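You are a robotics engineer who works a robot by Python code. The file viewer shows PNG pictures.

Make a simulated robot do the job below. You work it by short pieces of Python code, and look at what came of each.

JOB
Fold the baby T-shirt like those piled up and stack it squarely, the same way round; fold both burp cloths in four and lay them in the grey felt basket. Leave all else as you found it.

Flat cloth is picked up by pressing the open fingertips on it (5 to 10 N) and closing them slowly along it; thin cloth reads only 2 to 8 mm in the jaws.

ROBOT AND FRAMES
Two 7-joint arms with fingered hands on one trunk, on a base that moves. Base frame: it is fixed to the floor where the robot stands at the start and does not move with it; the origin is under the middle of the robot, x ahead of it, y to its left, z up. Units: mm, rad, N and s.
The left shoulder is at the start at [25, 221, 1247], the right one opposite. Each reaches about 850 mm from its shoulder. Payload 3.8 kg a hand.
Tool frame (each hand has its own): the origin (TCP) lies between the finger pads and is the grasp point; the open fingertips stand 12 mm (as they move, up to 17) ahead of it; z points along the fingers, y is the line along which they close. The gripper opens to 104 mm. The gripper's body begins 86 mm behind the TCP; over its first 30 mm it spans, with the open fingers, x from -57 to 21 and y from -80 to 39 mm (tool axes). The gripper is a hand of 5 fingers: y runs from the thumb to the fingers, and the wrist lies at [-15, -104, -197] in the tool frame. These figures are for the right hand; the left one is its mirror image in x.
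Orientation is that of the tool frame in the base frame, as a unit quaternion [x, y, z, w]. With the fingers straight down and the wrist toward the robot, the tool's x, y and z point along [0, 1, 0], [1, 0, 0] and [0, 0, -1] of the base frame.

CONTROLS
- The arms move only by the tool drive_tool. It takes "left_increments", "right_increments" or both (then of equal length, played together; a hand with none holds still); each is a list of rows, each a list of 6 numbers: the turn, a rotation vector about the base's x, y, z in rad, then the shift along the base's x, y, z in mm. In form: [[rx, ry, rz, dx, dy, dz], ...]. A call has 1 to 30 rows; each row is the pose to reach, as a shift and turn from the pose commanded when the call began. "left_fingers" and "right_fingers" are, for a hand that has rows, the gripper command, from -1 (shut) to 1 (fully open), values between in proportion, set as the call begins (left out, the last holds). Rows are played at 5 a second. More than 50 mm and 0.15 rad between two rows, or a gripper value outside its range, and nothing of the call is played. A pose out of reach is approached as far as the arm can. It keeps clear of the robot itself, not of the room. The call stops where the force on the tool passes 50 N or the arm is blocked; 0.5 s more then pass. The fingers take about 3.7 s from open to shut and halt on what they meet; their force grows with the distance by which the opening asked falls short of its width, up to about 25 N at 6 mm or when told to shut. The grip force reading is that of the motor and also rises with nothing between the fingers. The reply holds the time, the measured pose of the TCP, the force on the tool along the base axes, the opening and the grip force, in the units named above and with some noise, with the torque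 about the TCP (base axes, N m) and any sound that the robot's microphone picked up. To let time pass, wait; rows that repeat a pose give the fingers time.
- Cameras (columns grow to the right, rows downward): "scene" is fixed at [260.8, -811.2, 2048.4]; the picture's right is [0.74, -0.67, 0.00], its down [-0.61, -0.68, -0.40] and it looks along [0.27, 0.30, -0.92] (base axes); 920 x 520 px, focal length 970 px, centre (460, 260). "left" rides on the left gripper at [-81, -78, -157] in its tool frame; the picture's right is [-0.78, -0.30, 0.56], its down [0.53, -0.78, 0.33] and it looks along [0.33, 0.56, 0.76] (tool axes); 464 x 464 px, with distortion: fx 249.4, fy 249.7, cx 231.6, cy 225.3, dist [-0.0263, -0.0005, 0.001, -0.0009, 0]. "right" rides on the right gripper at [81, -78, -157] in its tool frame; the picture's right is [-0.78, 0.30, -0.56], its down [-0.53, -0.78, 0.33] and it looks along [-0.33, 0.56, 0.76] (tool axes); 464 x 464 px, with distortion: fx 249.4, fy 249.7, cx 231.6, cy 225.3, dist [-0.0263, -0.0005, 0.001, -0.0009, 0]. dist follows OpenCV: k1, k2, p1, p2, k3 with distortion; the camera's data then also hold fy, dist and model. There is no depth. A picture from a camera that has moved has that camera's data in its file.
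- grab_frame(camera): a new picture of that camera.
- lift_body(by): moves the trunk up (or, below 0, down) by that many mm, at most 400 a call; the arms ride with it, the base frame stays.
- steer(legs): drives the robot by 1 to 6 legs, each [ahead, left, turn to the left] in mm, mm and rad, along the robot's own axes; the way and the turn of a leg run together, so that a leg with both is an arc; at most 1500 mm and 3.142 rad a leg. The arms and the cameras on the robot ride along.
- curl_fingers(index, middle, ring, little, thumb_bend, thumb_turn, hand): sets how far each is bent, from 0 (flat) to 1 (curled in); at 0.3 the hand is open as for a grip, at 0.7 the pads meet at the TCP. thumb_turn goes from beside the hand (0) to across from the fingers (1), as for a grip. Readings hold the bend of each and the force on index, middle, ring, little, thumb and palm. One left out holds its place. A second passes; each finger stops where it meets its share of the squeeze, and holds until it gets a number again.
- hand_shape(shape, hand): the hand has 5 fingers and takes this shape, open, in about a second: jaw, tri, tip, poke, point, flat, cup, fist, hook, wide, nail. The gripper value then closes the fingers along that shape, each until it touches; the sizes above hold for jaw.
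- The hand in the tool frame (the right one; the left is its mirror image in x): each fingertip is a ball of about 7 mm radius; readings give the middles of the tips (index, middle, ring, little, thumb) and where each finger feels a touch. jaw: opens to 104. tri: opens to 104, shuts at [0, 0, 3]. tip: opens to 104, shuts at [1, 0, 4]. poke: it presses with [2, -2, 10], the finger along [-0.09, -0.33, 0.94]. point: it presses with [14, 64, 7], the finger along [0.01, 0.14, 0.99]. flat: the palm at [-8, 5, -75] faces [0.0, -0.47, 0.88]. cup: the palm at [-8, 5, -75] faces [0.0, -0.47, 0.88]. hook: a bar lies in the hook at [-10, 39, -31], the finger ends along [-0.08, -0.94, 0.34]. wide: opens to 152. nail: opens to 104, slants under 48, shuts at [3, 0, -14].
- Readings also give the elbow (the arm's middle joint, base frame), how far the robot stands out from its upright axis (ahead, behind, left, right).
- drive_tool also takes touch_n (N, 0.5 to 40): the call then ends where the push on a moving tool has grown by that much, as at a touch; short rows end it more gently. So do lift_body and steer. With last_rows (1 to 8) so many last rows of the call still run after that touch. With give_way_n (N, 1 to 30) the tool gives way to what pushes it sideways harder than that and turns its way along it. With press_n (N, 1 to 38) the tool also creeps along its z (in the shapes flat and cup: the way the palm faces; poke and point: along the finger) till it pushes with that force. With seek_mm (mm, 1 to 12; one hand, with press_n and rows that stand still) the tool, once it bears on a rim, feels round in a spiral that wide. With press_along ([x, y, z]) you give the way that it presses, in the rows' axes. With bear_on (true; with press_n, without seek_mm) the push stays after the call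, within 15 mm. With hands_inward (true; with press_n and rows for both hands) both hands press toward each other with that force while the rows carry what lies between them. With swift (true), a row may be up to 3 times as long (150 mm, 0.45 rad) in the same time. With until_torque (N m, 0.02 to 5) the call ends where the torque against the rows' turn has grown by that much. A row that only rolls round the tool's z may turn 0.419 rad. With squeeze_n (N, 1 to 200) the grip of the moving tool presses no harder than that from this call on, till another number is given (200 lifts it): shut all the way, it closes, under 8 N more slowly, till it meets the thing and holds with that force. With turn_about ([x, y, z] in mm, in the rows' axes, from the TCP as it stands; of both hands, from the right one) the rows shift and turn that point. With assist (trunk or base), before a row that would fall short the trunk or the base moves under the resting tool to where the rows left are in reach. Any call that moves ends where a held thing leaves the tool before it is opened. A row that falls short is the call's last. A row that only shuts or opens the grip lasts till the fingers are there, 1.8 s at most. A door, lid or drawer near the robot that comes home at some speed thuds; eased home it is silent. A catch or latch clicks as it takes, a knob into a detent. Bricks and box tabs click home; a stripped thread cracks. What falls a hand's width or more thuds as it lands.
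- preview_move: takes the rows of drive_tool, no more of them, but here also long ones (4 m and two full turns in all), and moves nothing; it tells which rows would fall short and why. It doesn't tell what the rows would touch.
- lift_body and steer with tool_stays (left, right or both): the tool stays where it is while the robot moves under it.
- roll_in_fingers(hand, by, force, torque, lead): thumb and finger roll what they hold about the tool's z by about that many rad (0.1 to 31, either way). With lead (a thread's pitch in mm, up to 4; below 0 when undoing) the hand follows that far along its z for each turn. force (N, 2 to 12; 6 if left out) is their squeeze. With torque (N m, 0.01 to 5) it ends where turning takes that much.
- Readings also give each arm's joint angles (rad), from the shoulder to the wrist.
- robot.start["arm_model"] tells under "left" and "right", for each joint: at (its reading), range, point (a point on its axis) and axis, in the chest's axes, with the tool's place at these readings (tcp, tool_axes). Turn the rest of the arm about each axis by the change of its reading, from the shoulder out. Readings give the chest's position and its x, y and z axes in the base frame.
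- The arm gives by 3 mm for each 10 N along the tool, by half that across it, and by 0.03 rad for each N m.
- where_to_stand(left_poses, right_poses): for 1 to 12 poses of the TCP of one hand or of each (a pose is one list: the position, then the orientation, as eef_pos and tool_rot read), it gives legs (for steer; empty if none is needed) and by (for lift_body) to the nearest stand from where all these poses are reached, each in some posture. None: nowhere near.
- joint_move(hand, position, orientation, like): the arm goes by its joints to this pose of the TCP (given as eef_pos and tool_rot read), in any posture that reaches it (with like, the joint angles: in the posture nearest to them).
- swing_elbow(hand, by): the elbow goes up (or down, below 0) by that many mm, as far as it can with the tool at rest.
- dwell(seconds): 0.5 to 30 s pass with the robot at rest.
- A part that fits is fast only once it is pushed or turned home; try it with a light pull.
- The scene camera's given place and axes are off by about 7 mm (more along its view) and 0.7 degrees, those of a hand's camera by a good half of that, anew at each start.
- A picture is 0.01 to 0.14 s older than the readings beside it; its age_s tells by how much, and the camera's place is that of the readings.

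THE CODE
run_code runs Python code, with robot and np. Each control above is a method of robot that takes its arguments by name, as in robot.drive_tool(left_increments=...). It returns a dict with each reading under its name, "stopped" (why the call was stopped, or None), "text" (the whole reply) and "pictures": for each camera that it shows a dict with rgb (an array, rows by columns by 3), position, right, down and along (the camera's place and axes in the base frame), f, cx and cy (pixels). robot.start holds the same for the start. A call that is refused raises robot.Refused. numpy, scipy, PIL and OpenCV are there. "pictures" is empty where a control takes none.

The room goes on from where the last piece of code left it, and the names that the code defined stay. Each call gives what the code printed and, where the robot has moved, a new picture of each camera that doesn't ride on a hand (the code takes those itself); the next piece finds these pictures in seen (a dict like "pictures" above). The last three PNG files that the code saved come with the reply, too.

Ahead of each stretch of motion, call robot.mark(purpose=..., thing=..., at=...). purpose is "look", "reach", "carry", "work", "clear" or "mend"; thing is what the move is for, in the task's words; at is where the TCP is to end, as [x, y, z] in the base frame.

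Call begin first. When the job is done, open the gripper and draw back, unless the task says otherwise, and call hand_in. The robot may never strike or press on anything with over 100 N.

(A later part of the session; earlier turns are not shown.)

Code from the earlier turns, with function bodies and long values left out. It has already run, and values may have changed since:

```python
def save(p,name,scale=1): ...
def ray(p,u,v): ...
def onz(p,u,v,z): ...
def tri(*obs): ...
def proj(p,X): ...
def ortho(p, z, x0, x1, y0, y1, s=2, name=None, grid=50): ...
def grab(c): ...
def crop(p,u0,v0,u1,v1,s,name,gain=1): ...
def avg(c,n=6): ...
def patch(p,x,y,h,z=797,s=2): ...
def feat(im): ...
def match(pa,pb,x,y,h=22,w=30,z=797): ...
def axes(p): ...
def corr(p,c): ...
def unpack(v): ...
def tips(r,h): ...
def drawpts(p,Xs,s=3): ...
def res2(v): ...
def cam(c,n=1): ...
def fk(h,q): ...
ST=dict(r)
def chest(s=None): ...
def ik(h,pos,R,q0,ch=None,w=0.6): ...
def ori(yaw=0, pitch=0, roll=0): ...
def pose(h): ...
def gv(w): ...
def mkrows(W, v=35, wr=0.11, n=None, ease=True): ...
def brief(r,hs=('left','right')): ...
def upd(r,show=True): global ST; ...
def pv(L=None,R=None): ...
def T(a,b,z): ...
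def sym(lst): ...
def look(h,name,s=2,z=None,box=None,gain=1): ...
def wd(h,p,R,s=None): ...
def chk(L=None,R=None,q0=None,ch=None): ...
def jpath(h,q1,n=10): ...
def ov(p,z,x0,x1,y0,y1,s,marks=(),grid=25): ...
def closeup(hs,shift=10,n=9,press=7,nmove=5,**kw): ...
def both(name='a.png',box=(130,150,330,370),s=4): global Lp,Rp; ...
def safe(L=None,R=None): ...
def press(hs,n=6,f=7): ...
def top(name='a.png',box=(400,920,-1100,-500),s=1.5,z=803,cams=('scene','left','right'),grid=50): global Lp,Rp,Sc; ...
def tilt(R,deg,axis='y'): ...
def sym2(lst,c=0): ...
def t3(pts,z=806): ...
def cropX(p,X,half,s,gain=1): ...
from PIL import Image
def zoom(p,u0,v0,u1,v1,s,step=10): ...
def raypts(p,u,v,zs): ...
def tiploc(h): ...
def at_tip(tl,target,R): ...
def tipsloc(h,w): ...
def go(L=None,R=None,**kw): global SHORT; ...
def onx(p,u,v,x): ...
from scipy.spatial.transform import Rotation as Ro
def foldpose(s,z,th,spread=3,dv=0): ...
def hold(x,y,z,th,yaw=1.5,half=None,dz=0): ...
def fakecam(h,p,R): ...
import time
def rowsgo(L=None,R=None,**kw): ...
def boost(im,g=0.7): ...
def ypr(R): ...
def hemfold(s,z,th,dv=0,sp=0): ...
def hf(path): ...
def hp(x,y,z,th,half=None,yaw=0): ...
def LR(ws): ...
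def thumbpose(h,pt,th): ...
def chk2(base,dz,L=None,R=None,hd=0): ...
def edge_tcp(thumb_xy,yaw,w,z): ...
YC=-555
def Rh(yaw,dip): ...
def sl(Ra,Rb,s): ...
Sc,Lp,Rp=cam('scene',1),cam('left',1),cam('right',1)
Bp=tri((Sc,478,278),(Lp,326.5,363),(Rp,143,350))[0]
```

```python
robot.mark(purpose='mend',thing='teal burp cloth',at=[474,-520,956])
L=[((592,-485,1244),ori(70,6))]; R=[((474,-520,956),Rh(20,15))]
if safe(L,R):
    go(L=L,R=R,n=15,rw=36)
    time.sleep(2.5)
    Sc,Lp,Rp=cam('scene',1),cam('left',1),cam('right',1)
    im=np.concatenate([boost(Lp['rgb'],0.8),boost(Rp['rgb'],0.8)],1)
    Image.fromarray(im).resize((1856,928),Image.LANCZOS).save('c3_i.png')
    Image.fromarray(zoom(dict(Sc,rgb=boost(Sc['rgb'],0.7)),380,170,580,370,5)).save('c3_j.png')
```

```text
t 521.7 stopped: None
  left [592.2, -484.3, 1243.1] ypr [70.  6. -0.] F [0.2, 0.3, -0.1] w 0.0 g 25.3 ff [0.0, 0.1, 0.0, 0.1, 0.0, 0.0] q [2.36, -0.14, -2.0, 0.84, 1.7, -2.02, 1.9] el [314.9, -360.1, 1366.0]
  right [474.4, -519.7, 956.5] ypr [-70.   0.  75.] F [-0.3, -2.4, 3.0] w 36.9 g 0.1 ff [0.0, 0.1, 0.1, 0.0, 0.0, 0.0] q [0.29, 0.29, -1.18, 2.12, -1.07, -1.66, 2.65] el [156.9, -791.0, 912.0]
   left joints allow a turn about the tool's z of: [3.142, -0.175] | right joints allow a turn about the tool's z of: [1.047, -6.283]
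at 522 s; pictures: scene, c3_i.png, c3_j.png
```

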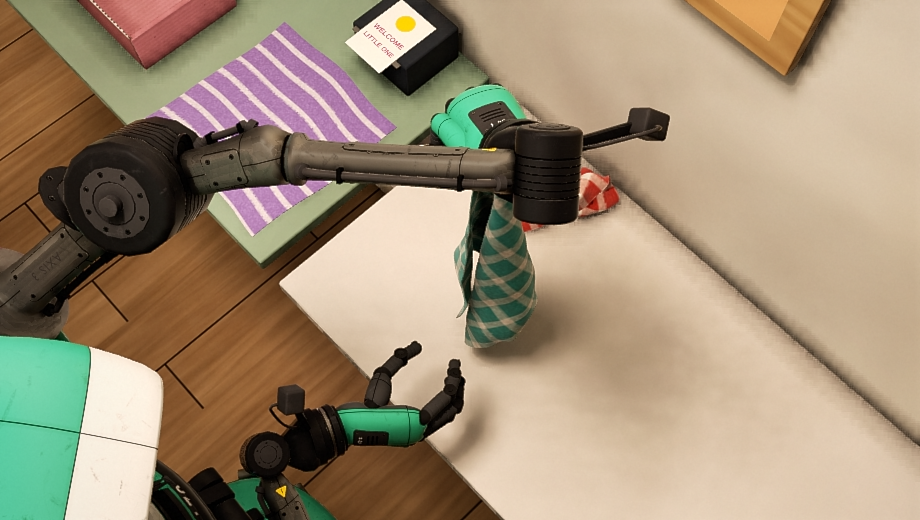

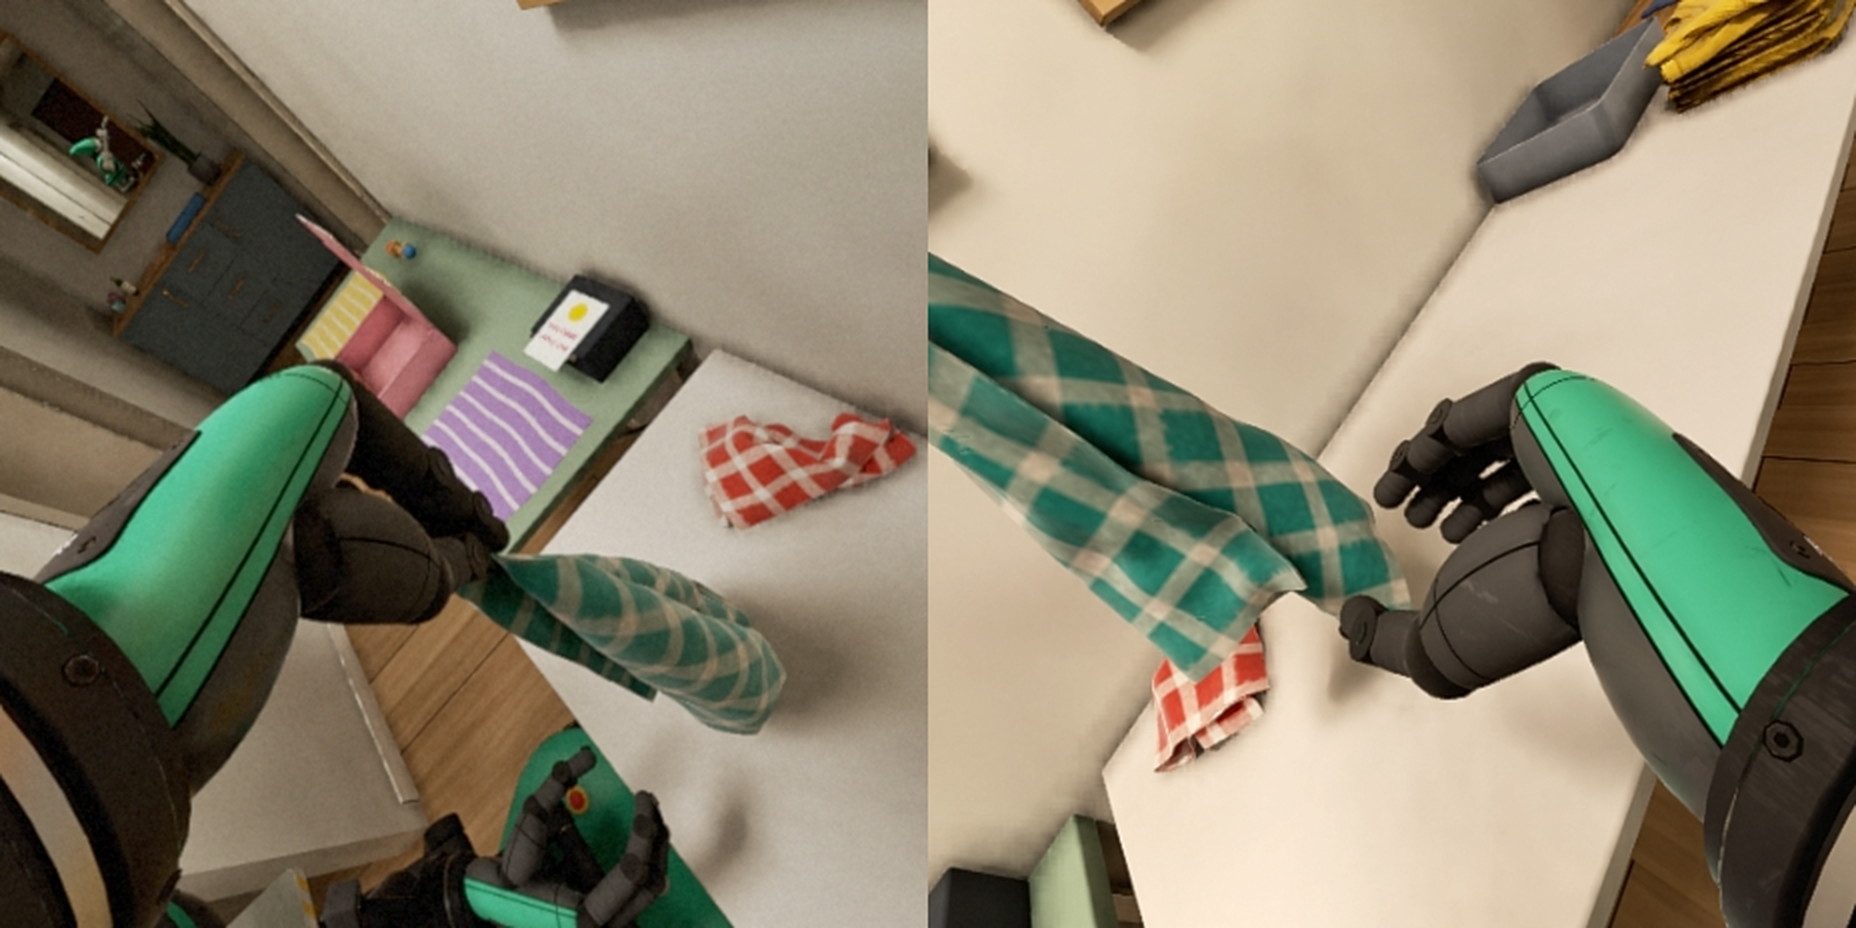

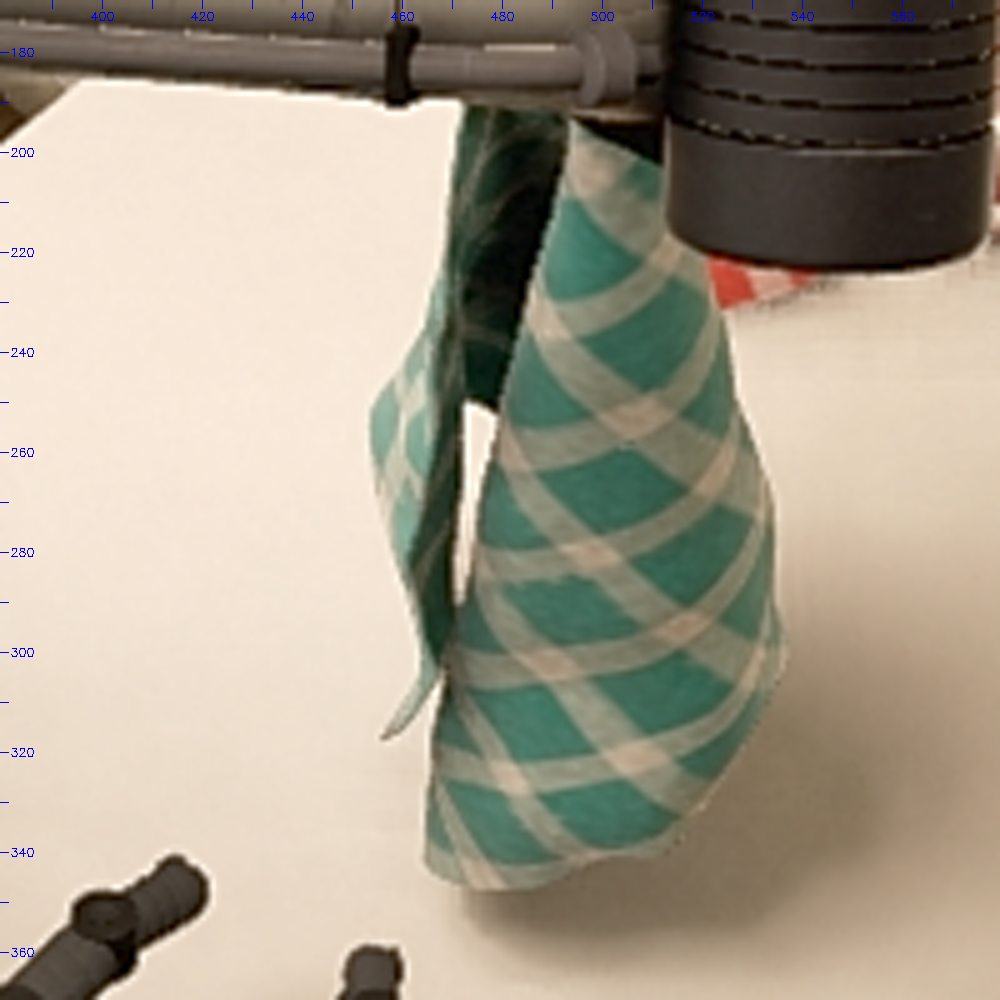

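```python
Sc,Lp,Rp=cam('scene',1),cam('left',1),cam('right',1)
Image.fromarray(zoom(dict(Rp,rgb=boost(Rp['rgb'],0.7)),40,190,260,360,5)).save('c3_k1.png')
Image.fromarray(zoom(dict(Sc,rgb=boost(Sc['rgb'],0.7)),400,230,540,380,6)).save('c3_k2.png')
print('B',tri((Sc,456,317),(Lp,327,350),(Rp,188,294)))
print('far low',tri((Sc,454,255),(Rp,135,342)))
print('roll bot',tri((Sc,470,345),(Lp,378,367)))
```

```text
B (array([ 538.7, -492.8,  934.4]), [1.6, 3.2, 1.8])
far low (array([ 596.7, -419.7,  919.6]), [2.3, 2.3])
roll bot (array([ 558.1, -528.4,  840. ]), [23.9, 23.9])
at 522 s; pictures: c3_k1.png, c3_k2.png
```

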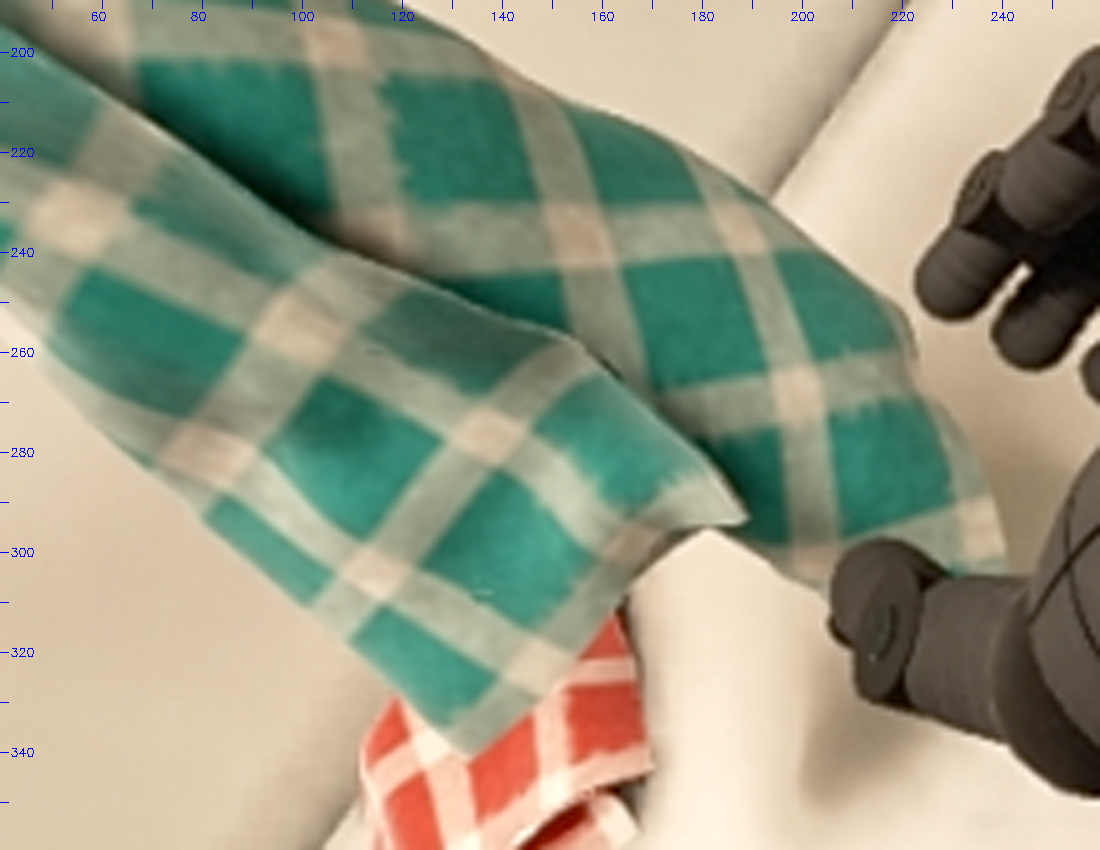

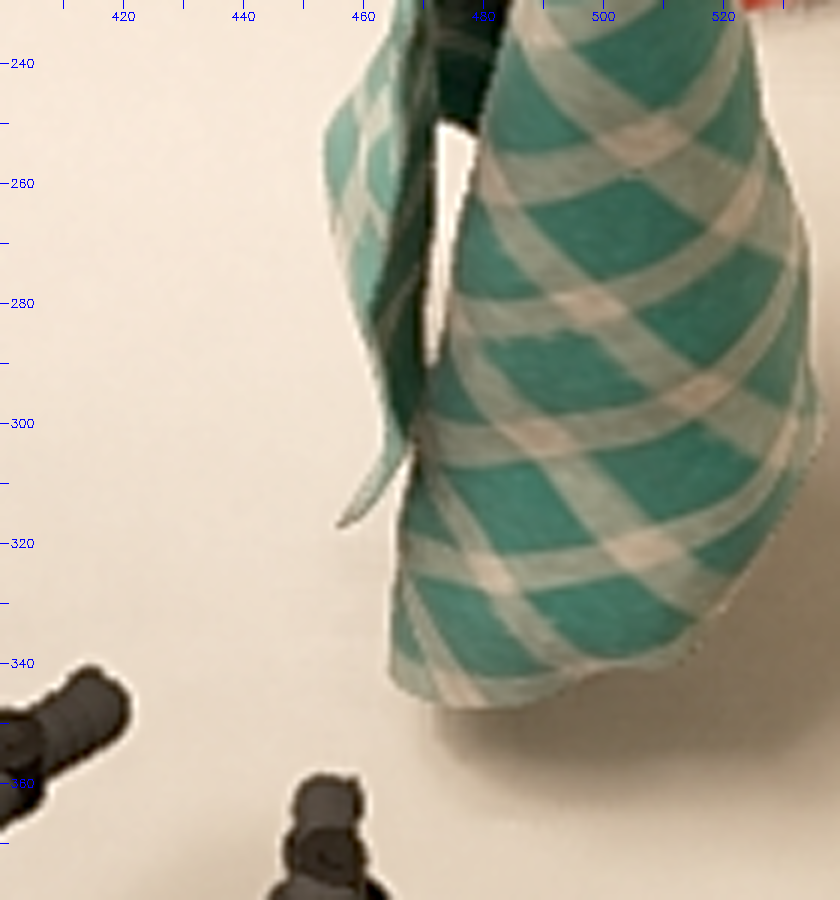

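```python
print('edge s1',tri((Sc,466,299),(Rp,154,257)), 'edge s2',tri((Sc,462,283),(Rp,104,240)))
print('flap cross1',tri((Sc,464,288),(Rp,137,276)),'flap low1',tri((Sc,463,297),(Rp,166,298)),'flap low2',tri((Sc,457,275),(Rp,148,322)))
print('roll',tri((Sc,483,325),(Rp,199,268)),tri((Sc,490,302),(Rp,155,236)),tri((Sc,476,345),(Rp,235,294)),tri((Sc,509,321),(Rp,187,236)))
for z in (935,950,965):
    print(z,'roll left sil',[onz(Sc,u_,v_,z).round() for u_,v_ in [(465,340),(466,322),(470,300),(474,280)]])
print(tips(ST,'right').round())
```

```text
edge s1 (array([ 549.4, -499. ,  983. ]), [2.8, 2.8]) edge s2 (array([ 548.4, -490.4, 1025.9]), [0.6, 0.6])
flap cross1 (array([ 559.1, -481. ,  979.5]), [1.9, 1.9]) flap low1 (array([ 561.3, -477.3,  939.3]), [1.5, 1.5]) flap low2 (array([ 577.7, -447.1,  931.2]), [2.0, 2.0])
roll (array([ 557.2, -519.7,  929.4]), [0.4, 0.4]) (array([ 567.6, -519.2,  986.7]), [0.1, 0.1]) (array([ 546.4, -519.8,  875.5]), [0.4, 0.4]) (array([ 578.1, -542.5,  952.7]), [0.8, 0.8])
935 roll left sil [array([ 526., -521.,  935.]), array([ 543., -505.,  935.]), array([ 566., -486.,  935.]), array([ 588., -470.,  935.])]
950 roll left sil [array([ 522., -525.,  950.]), array([ 539., -509.,  950.]), array([ 562., -491.,  950.]), array([ 583., -474.,  950.])]
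965 roll left sil [array([ 519., -529.,  965.]), array([ 535., -513.,  965.]), array([ 558., -495.,  965.]), array([ 579., -479.,  965.])]
[[ 488. -542.  961.]
 [ 485. -542.  945.]
 [ 476. -545.  930.]
 [ 462. -553.  918.]
 [ 468. -495.  955.]]
at 522 s; pictures: none, as the robot has not moved
```

```python
Rg=Rh(38,15); uu=np.array([0.707,0.707,0]); vv_=np.array([0.707,-0.707,0]); O=np.array([545,-494,955.])
R=[(O-32*uu-15*vv_,Rh(33,15)),(O-10*uu-15*vv_,Rg),(O+17*uu-15*vv_,Rg)]
robot.mark(purpose='mend',thing='teal burp cloth',at=R[-1][0].round().tolist())
if safe(R=R):
    go(R=R,n=9)
print(tips(ST,'right').round())
Sc,Lp,Rp=cam('scene',1),cam('left',1),cam('right',1)
Image.fromarray(zoom(dict(Rp,rgb=boost(Rp['rgb'],0.7)),100,170,320,390,4)).save('c3_l1.png')
Image.fromarray(zoom(dict(Sc,rgb=boost(Sc['rgb'],0.7)),400,230,540,380,6)).save('c3_l2.png')
Image.fromarray(zoom(dict(Lp,rgb=boost(Lp['rgb'],0.7)),240,270,410,420,6)).save('c3_l3.png')
```

```text
t 524.2 stopped: None
  left [592.2, -484.9, 1243.0] ypr [70.  6. -0.] F [0.2, 0.2, -0.5] w 0.0 g 25.3 ff [0.0, 0.1, 0.1, 0.0, 0.1, 0.0] q [2.36, -0.15, -2.0, 0.83, 1.71, -2.02, 1.89] el [314.9, -360.9, 1365.1]
  right [545.7, -471.5, 955.0] ypr [-52.  -0.  75.] F [-0.8, -2.2, 2.1] w 36.9 g 0.0 ff [0.0, 0.0, 0.0, 0.0, 0.1, 0.1] q [0.44, 0.34, -1.1, 2.0, -0.79, -1.28, 2.64] el [200.0, -806.1, 930.0]
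   right joints allow a turn about the tool's z of: [1.745, -6.283]
[[ 565. -489.  960.]
 [ 563. -490.  943.]
 [ 555. -495.  928.]
 [ 545. -507.  917.]
 [ 532. -450.  954.]]
at 525 s; pictures: scene, c3_l1.png, c3_l2.png, c3_l3.png
```

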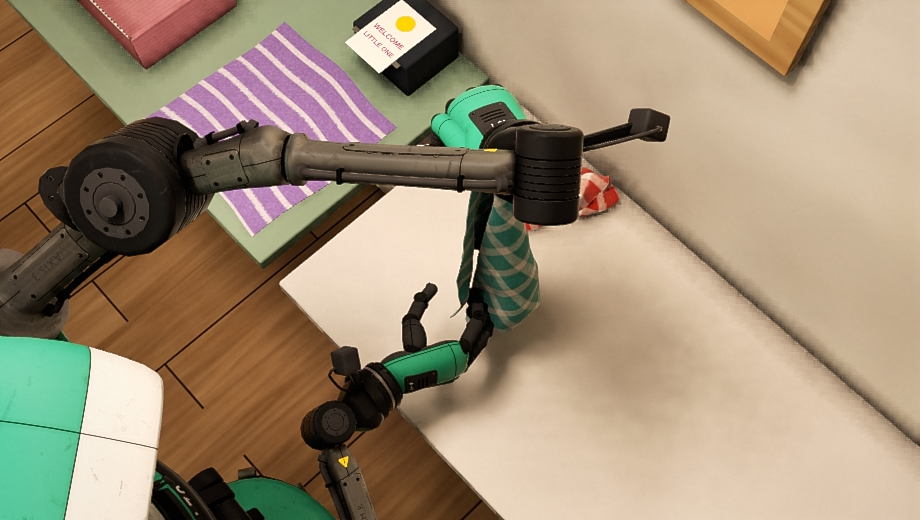

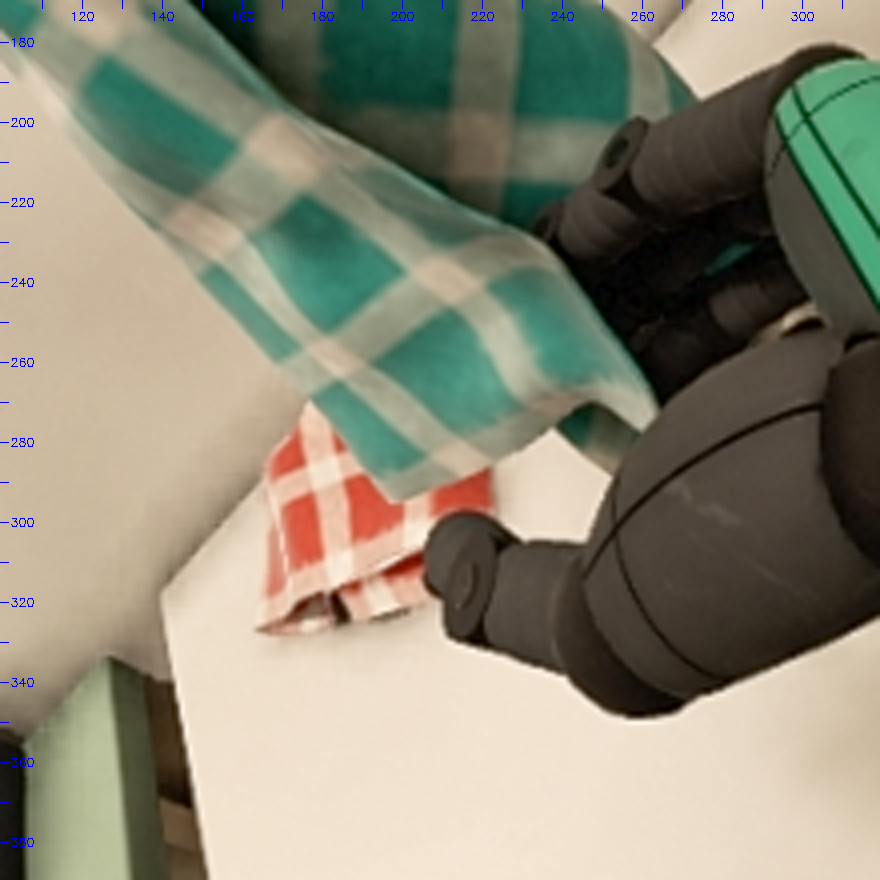

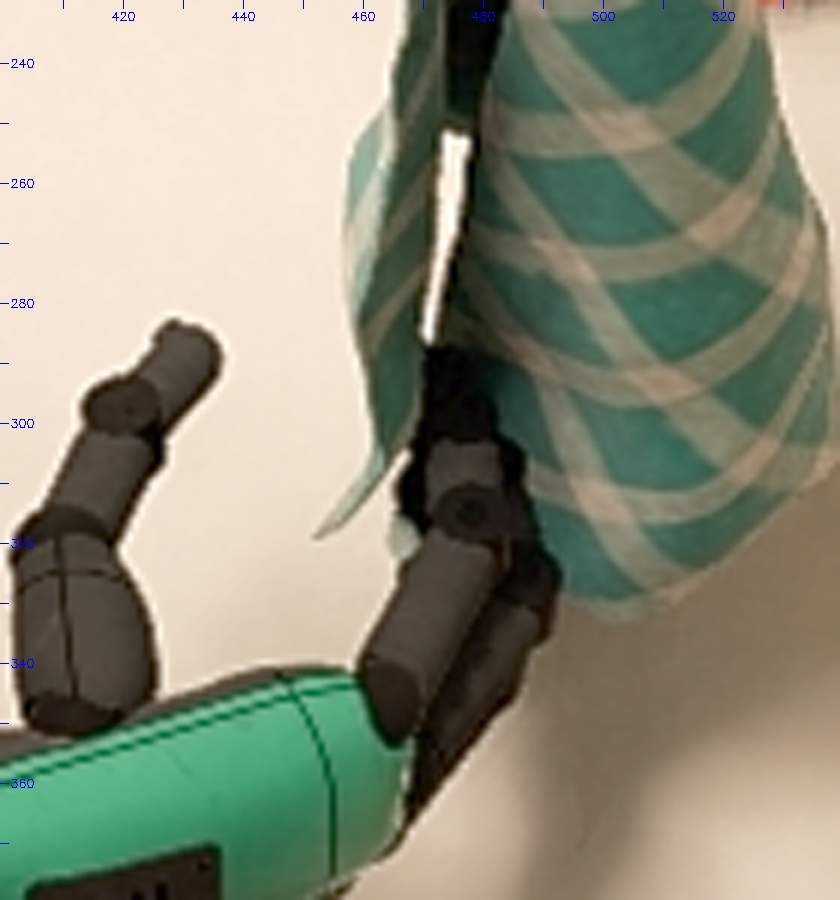

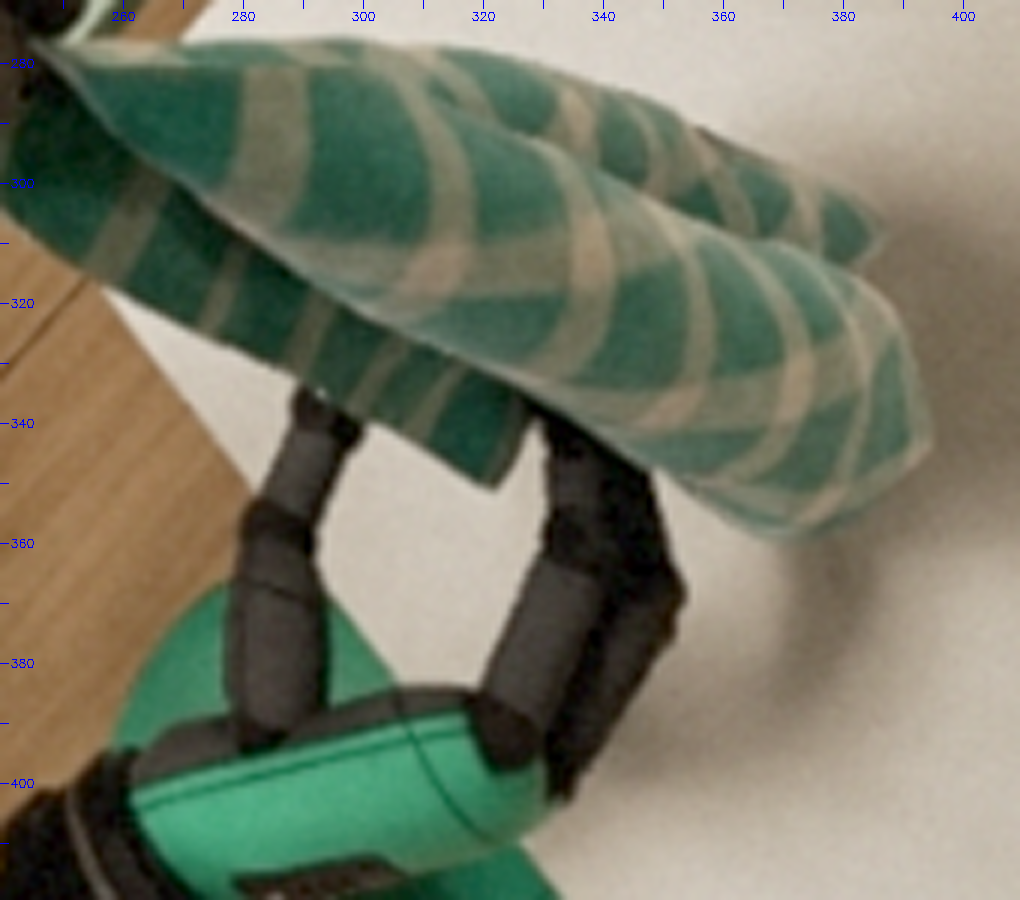

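```python
p,_R=pose('right'); yv=_R.apply([0,1,0])
go(R=[(p+yv*11+uu*1,None)],n=6,hold=3,rw=0)
print(tiploc('right').round(1))
Sc,Lp,Rp=cam('scene',1),cam('left',1),cam('right',1)
Image.fromarray(zoom(dict(Rp,rgb=boost(Rp['rgb'],0.7)),100,170,320,390,4)).save('c3_m1.png')
Image.fromarray(zoom(dict(Lp,rgb=boost(Lp['rgb'],0.7)),240,270,410,420,6)).save('c3_m3.png')
print(np.linalg.norm(pose('left')[0]-pose('right')[0]))
```

```text
t 527.5 stopped: None
  left [592.2, -484.9, 1243.0] ypr [70.  6. -0.] F [0.2, 0.1, -0.5] w 0.0 g 24.9 ff [0.0, 0.1, 0.0, 0.1, 0.0, 0.0] q [2.36, -0.15, -2.0, 0.83, 1.71, -2.02, 1.89] el [314.9, -360.9, 1365.1]
  right [553.4, -479.3, 955.1] ypr [-52.  -0.  75.] F [-0.6, -2.1, 1.9] w 0.0 g 24.7 ff [0.0, 0.0, 0.1, 0.0, 0.1, 0.0] q [0.45, 0.36, -1.08, 2.0, -0.77, -1.26, 2.64] el [201.1, -811.1, 932.0]
   right joints allow a turn about the tool's z of: [1.745, -6.283]
[[  8.3   1.3   3.9]
 [-11.1  -1.    4.1]
 [-27.9  -0.3  -0. ]
 [-42.6   1.9 -12.3]
 [ -0.5  -8.6   4.3]]
290.5567242381425
at 528 s; pictures: scene, c3_m1.png, c3_m3.png
```

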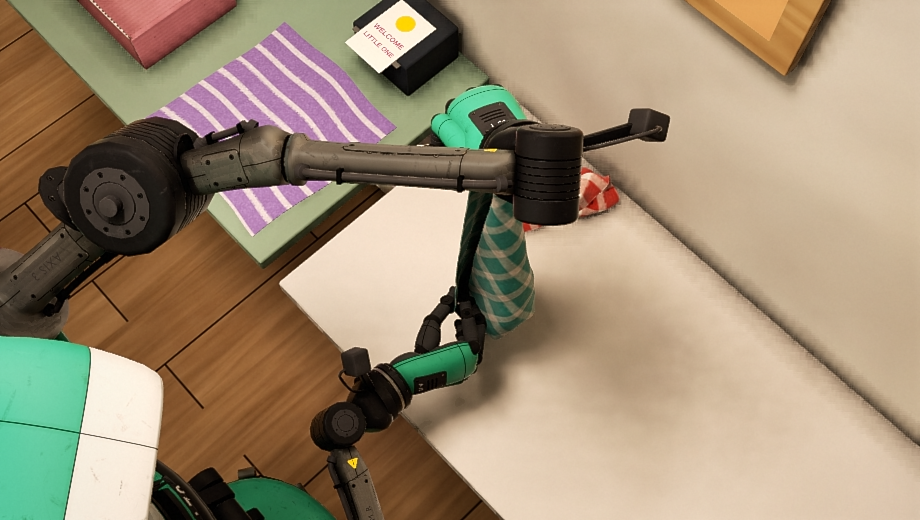

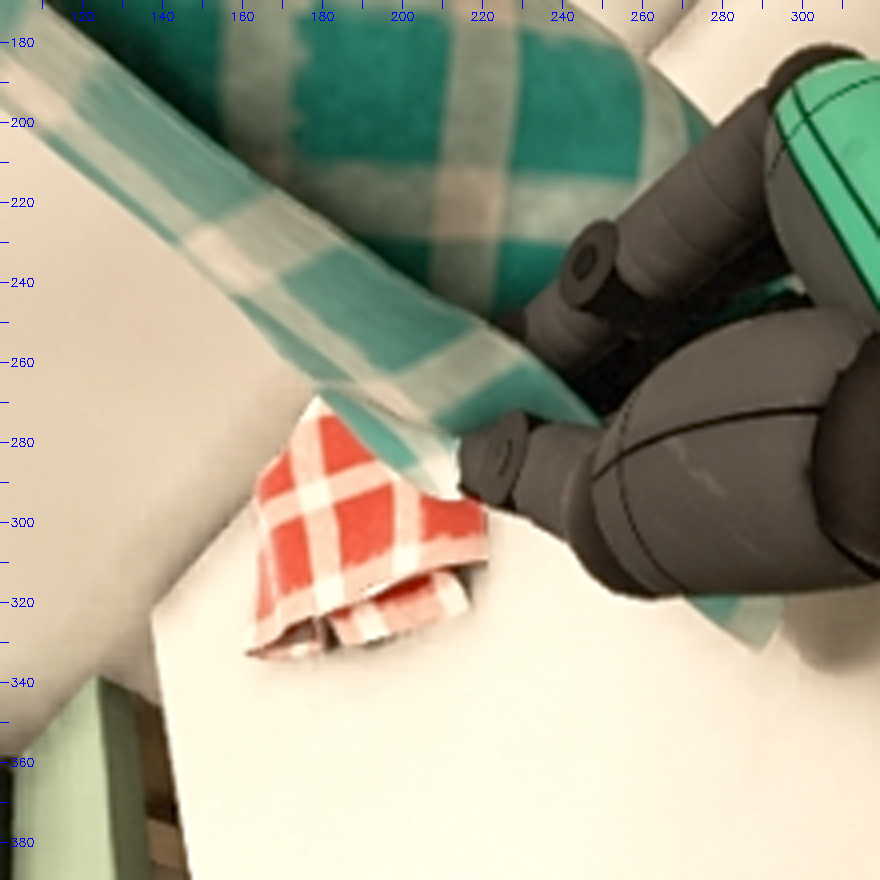

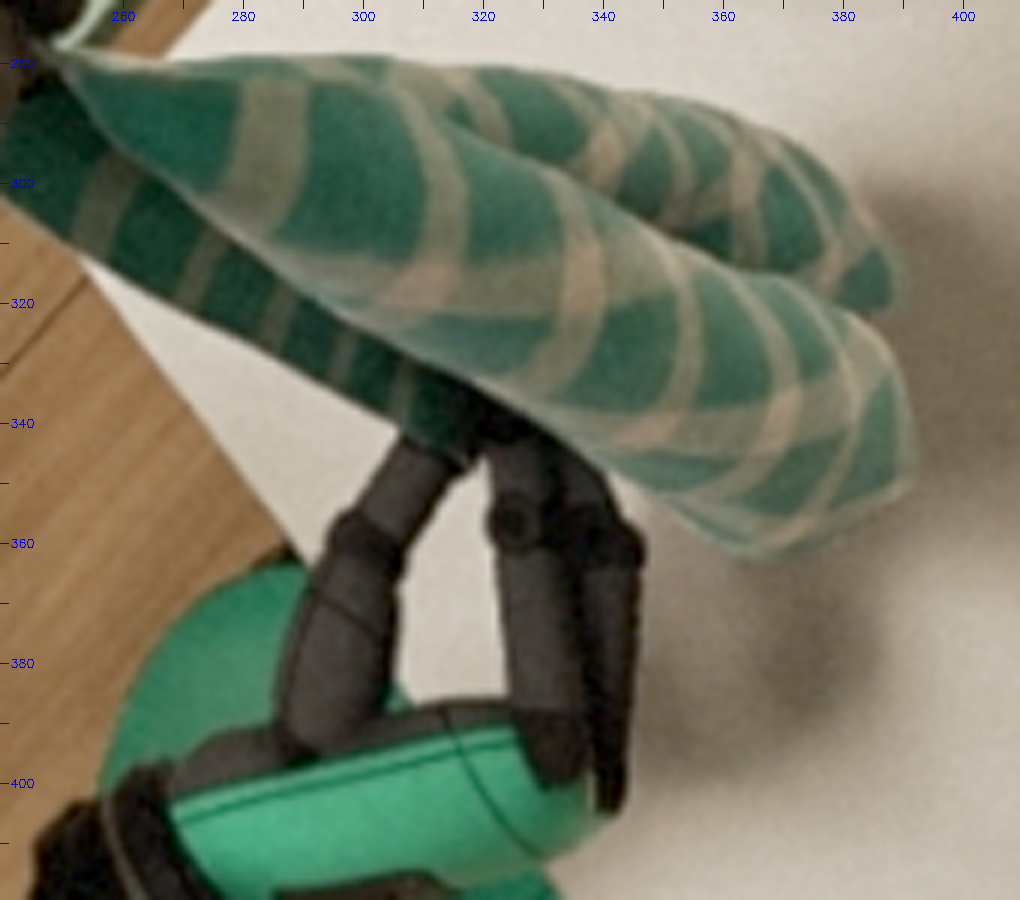

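```python
pr,Rr=pose('right'); Rf=ori(10,-8)
L=[((575,-465,1215),ori(50,3)),((540,-440,1185),ori(28,0)),((500,-420,1160),ori(6,-5)),((465,YC+140,1145),ori(-10,-8))]
R=[((535,-540,965),sl(Rr,Rf,0.2)),((530,-620,1000),sl(Rr,Rf,0.48)),((505,-675,1070),sl(Rr,Rf,0.78)),((465,YC-140,1145),Rf)]
rows=mkrows(dict(left=L,right=R),n=20)
a=np.array(rows['left_increments'])[:,3:]+pose('left')[0]; b=np.array(rows['right_increments'])[:,3:]+pr
print(np.linalg.norm(a-b,axis=1).round())
_=chk(R=R)
robot.mark(purpose='work',thing='teal burp cloth',at=[465,YC-140,1145])
if safe(L,R):
    go(L=L,R=R,n=20)
    time.sleep(1.5)
    Sc,Lp,Rp=cam('scene',1),cam('left',1),cam('right',1)
    im=np.concatenate([boost(Lp['rgb'],0.8),boost(Rp['rgb'],0.8)],1)
    Image.fromarray(im).resize((1856,928),Image.LANCZOS).save('c3_n.png')
```

```text
[285. 280. 274. 269. 264. 261. 258. 257. 257. 259. 261. 264. 267. 269.
 271. 272. 274. 276. 278. 280.]
r [ 535 -540  965] d 316 [ 0.18  0.45 -0.69  2.28 -0.4  -1.09  1.97] 0.0 [ 137. -843.  924.]
r [ 530 -620 1000] d 287 [ 0.44  0.86 -0.51  2.38  0.4  -1.22  1.54] 0.0 [ 183. -946. 1012.]
r [ 505 -675 1070] d 312 [ 1.11  1.14 -0.76  2.29  1.12 -1.41  1.13] 0.0 [ 221. -990. 1136.]
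r [ 465 -695 1145] d 344 [ 1.84  1.12 -1.22  2.17  1.53 -1.62  0.87] 0.0 [ 238. -985. 1228.]
t 533.0 stopped: None
  left [464.5, -416.7, 1145.7] ypr [-10.  -8.  -0.] F [0.4, -8.2, 0.4] w 0.0 g 25.1 ff [0.0, 0.0, 0.0, 0.0, 0.1, 0.0] q [2.36, 0.86, -1.78, 2.12, 1.68, -1.36, 1.08] el [254.8, -89.0, 1323.9]
  right [464.0, -692.8, 1144.7] ypr [10. -8. -0.] F [0.1, 8.3, -1.2] w 0.0 g 24.2 ff [0.0, 0.0, 0.0, 0.1, 0.1, 0.0] q [1.46, 1.0, -0.8, 2.17, 1.4, -1.82, 0.85] el [266.9, -968.1, 1176.0]
   left joints allow a turn about the tool's z of: [2.793, -2.443] | right joints allow a turn about the tool's z of: [2.618, -2.793]
at 535 s; pictures: scene, c3_n.png
```

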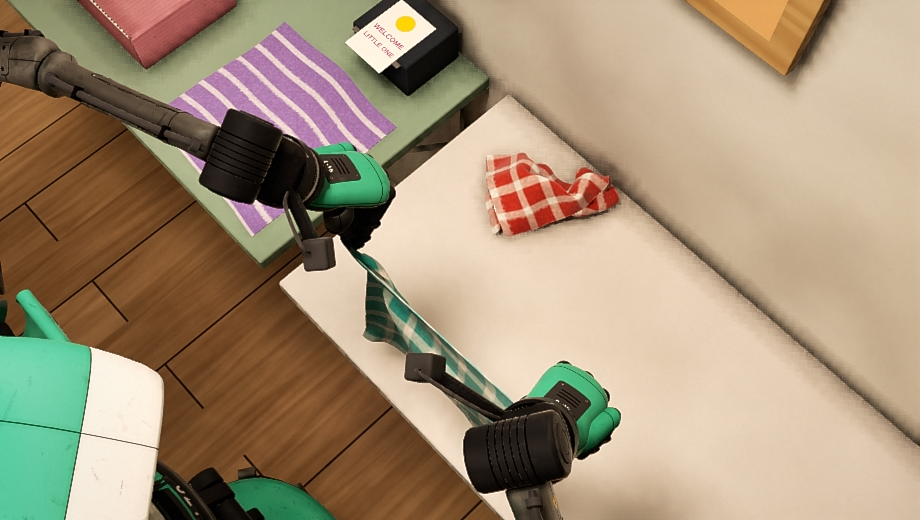

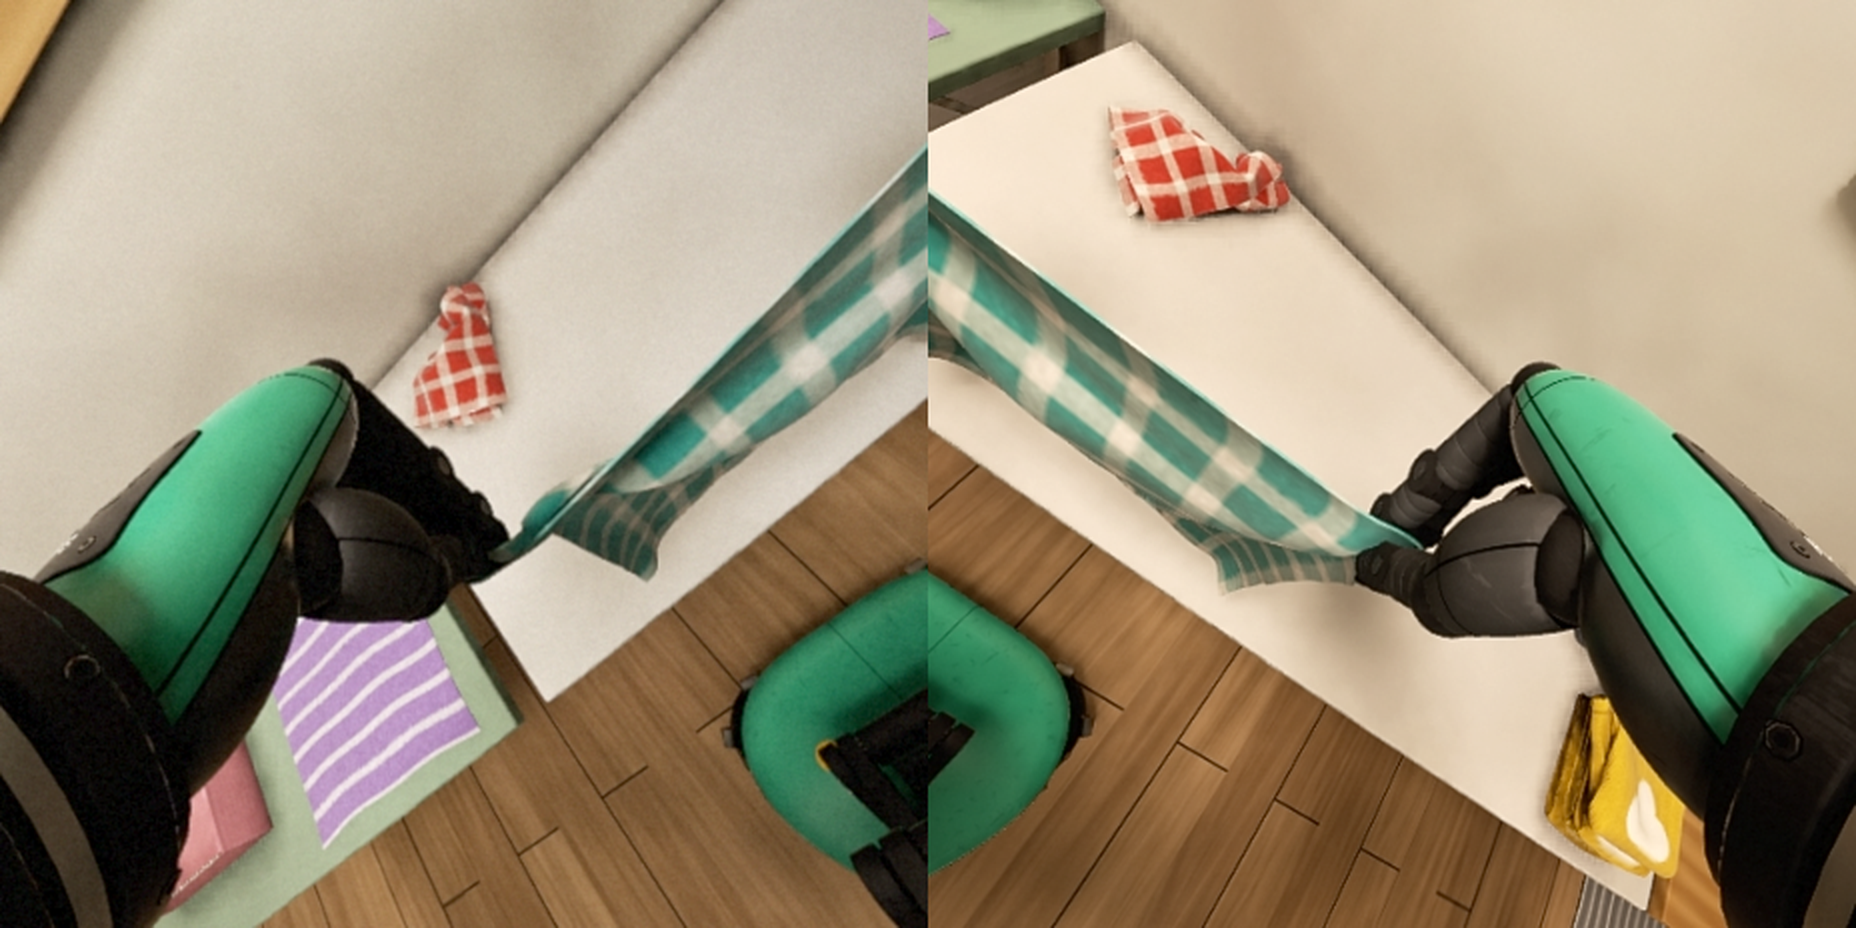

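```python
Image.fromarray(zoom(dict(Sc,rgb=boost(Sc['rgb'],0.7)),330,230,540,440,5)).save('c3_o1.png')
Image.fromarray(zoom(dict(Lp,rgb=boost(Lp['rgb'],0.7)),200,180,400,320,6)).save('c3_o2.png')
Image.fromarray(zoom(dict(Rp,rgb=boost(Rp['rgb'],0.7)),80,190,280,330,6)).save('c3_o3.png')
print('D',tri((Sc,363,337),(Lp,323,291)))
print([onz(Rp,149,298,z).round() for z in (800,830,860)])
```

```text
D (array([ 445.9, -415.3,  876.5]), [0.5, 0.5])
[array([ 458., -726.,  800.]), array([ 455., -720.,  830.]), array([ 451., -714.,  860.])]
at 535 s; pictures: c3_o1.png, c3_o2.png, c3_o3.png
```

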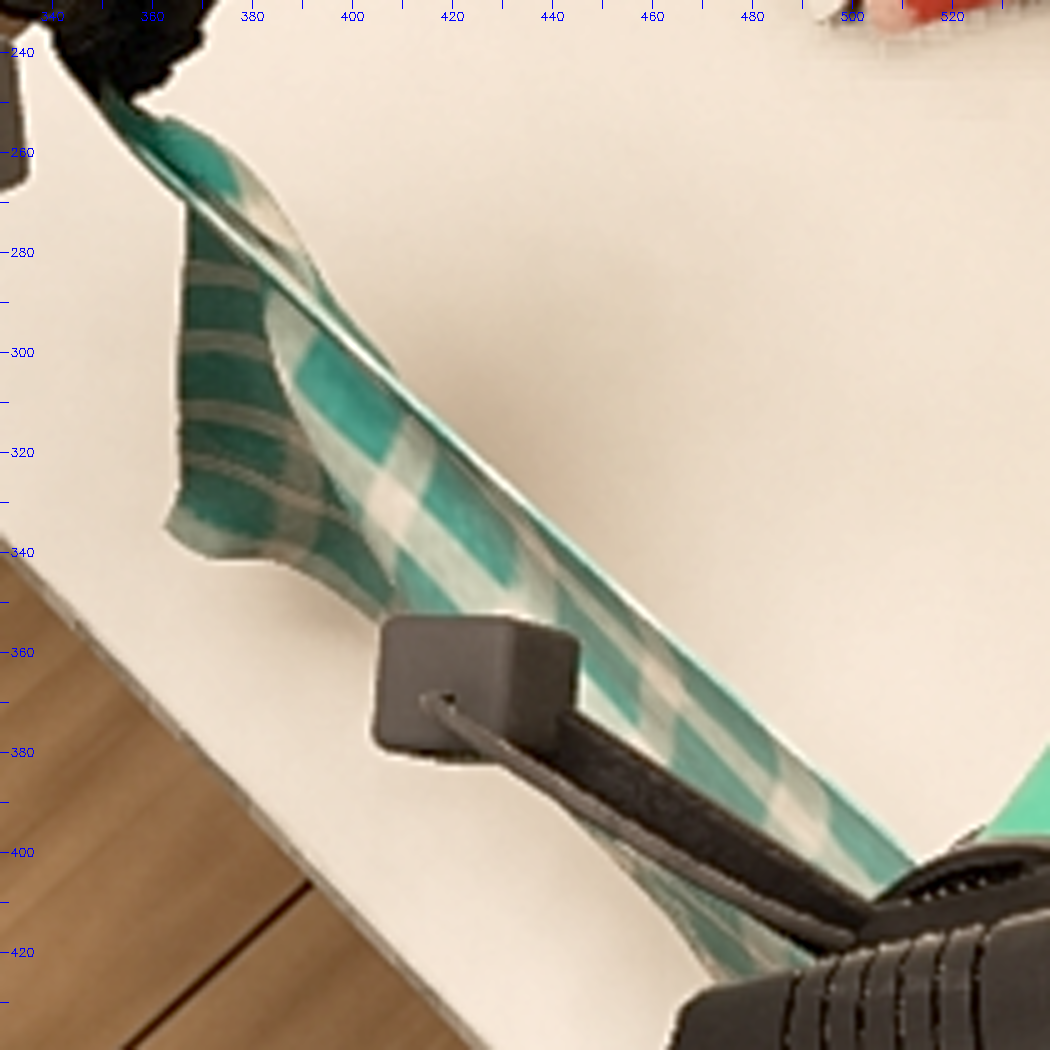

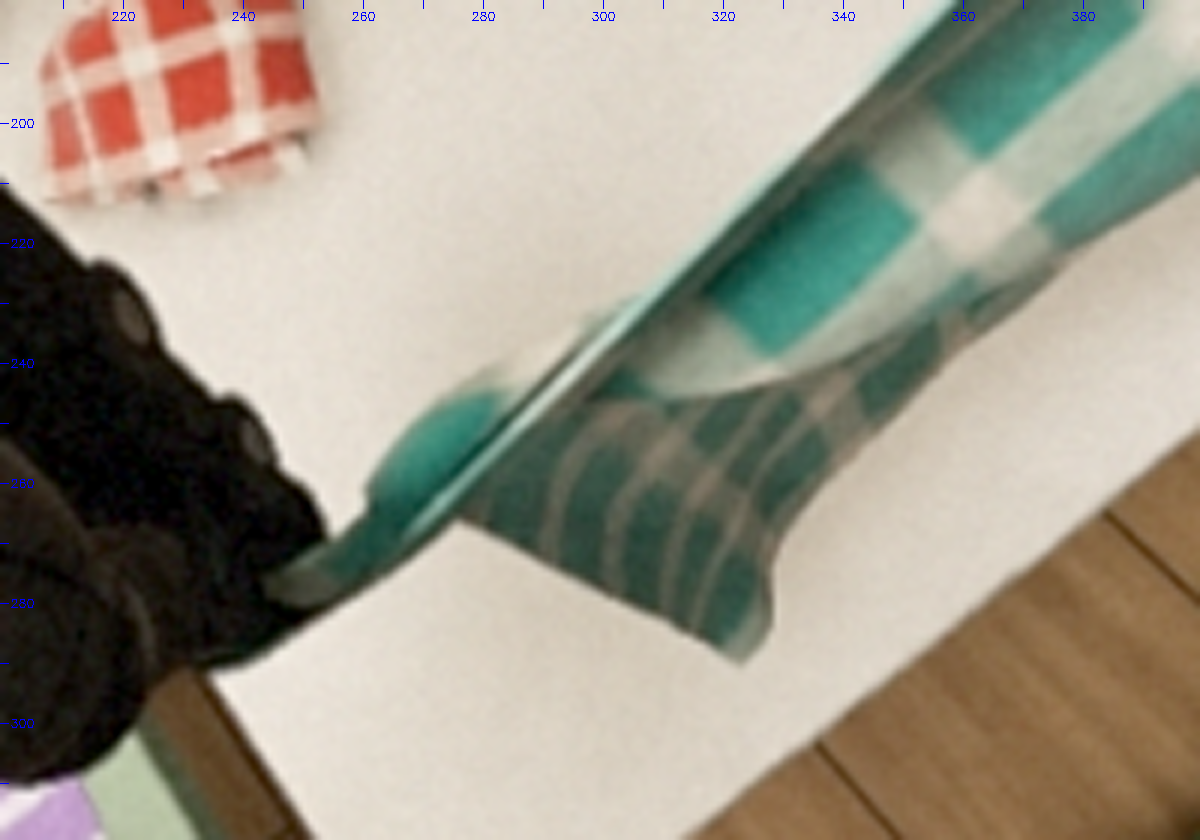

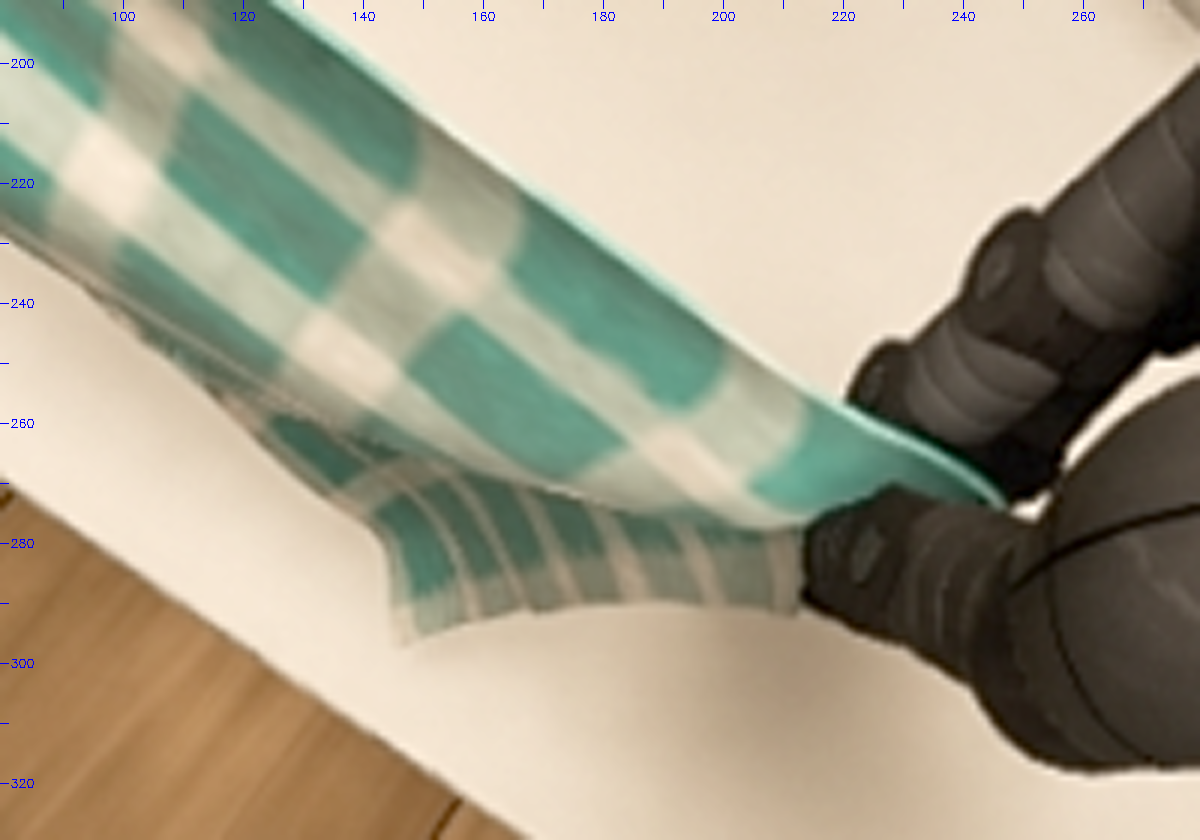

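```python
robot.mark(purpose='work',thing='teal burp cloth',at=[660,YC-135,932])
H=135
L=[((452,YC+H,1095),ori(-10,-8)),((472,YC+H,1055),ori(-10,-8)),((555,YC+H,1008),ori(-10,-8)),((645,YC+H,932),ori(-10,-8))]
R=[((458,YC-H,1100),ori(10,-8)),((480,YC-H,1062),ori(10,-8)),((567,YC-H,1013),ori(10,-8)),((660,YC-H,934),ori(10,-8))]
if safe(L,R):
    go(L=L,R=R,n=16)
top('c3_p.png',box=(400,720,-760,-360),s=1.5,z=803,grid=20)
im=np.concatenate([boost(Lp['rgb'],0.8),boost(Rp['rgb'],0.8)],1)
Image.fromarray(im).resize((1856,928),Image.LANCZOS).save('c3_q.png')
```

```text
t 538.2 stopped: None
  left [645.2, -420.3, 932.2] ypr [-10.  -8.   0.] F [0.6, -4.6, 0.2] w 0.0 g 24.7 ff [0.0, 0.1, 0.0, 0.0, 0.0, 0.0] q [1.87, 0.52, -2.0, 1.48, 1.38, -0.92, 0.9] el [351.1, -168.0, 1235.0]
  right [660.6, -690.0, 935.2] ypr [10. -8.  0.] F [-0.1, 4.5, -0.5] w 0.0 g 25.0 ff [0.0, 0.1, 0.0, 0.1, 0.0, 0.0] q [1.23, 0.69, -1.07, 1.47, 0.97, -1.29, 0.51] el [315.7, -898.0, 1103.0]
   left joints allow a turn about the tool's z of: [1.571, -1.745] | right joints allow a turn about the tool's z of: [1.745, -1.396]
at 538 s; pictures: scene, c3_p.png, c3_q.png
```

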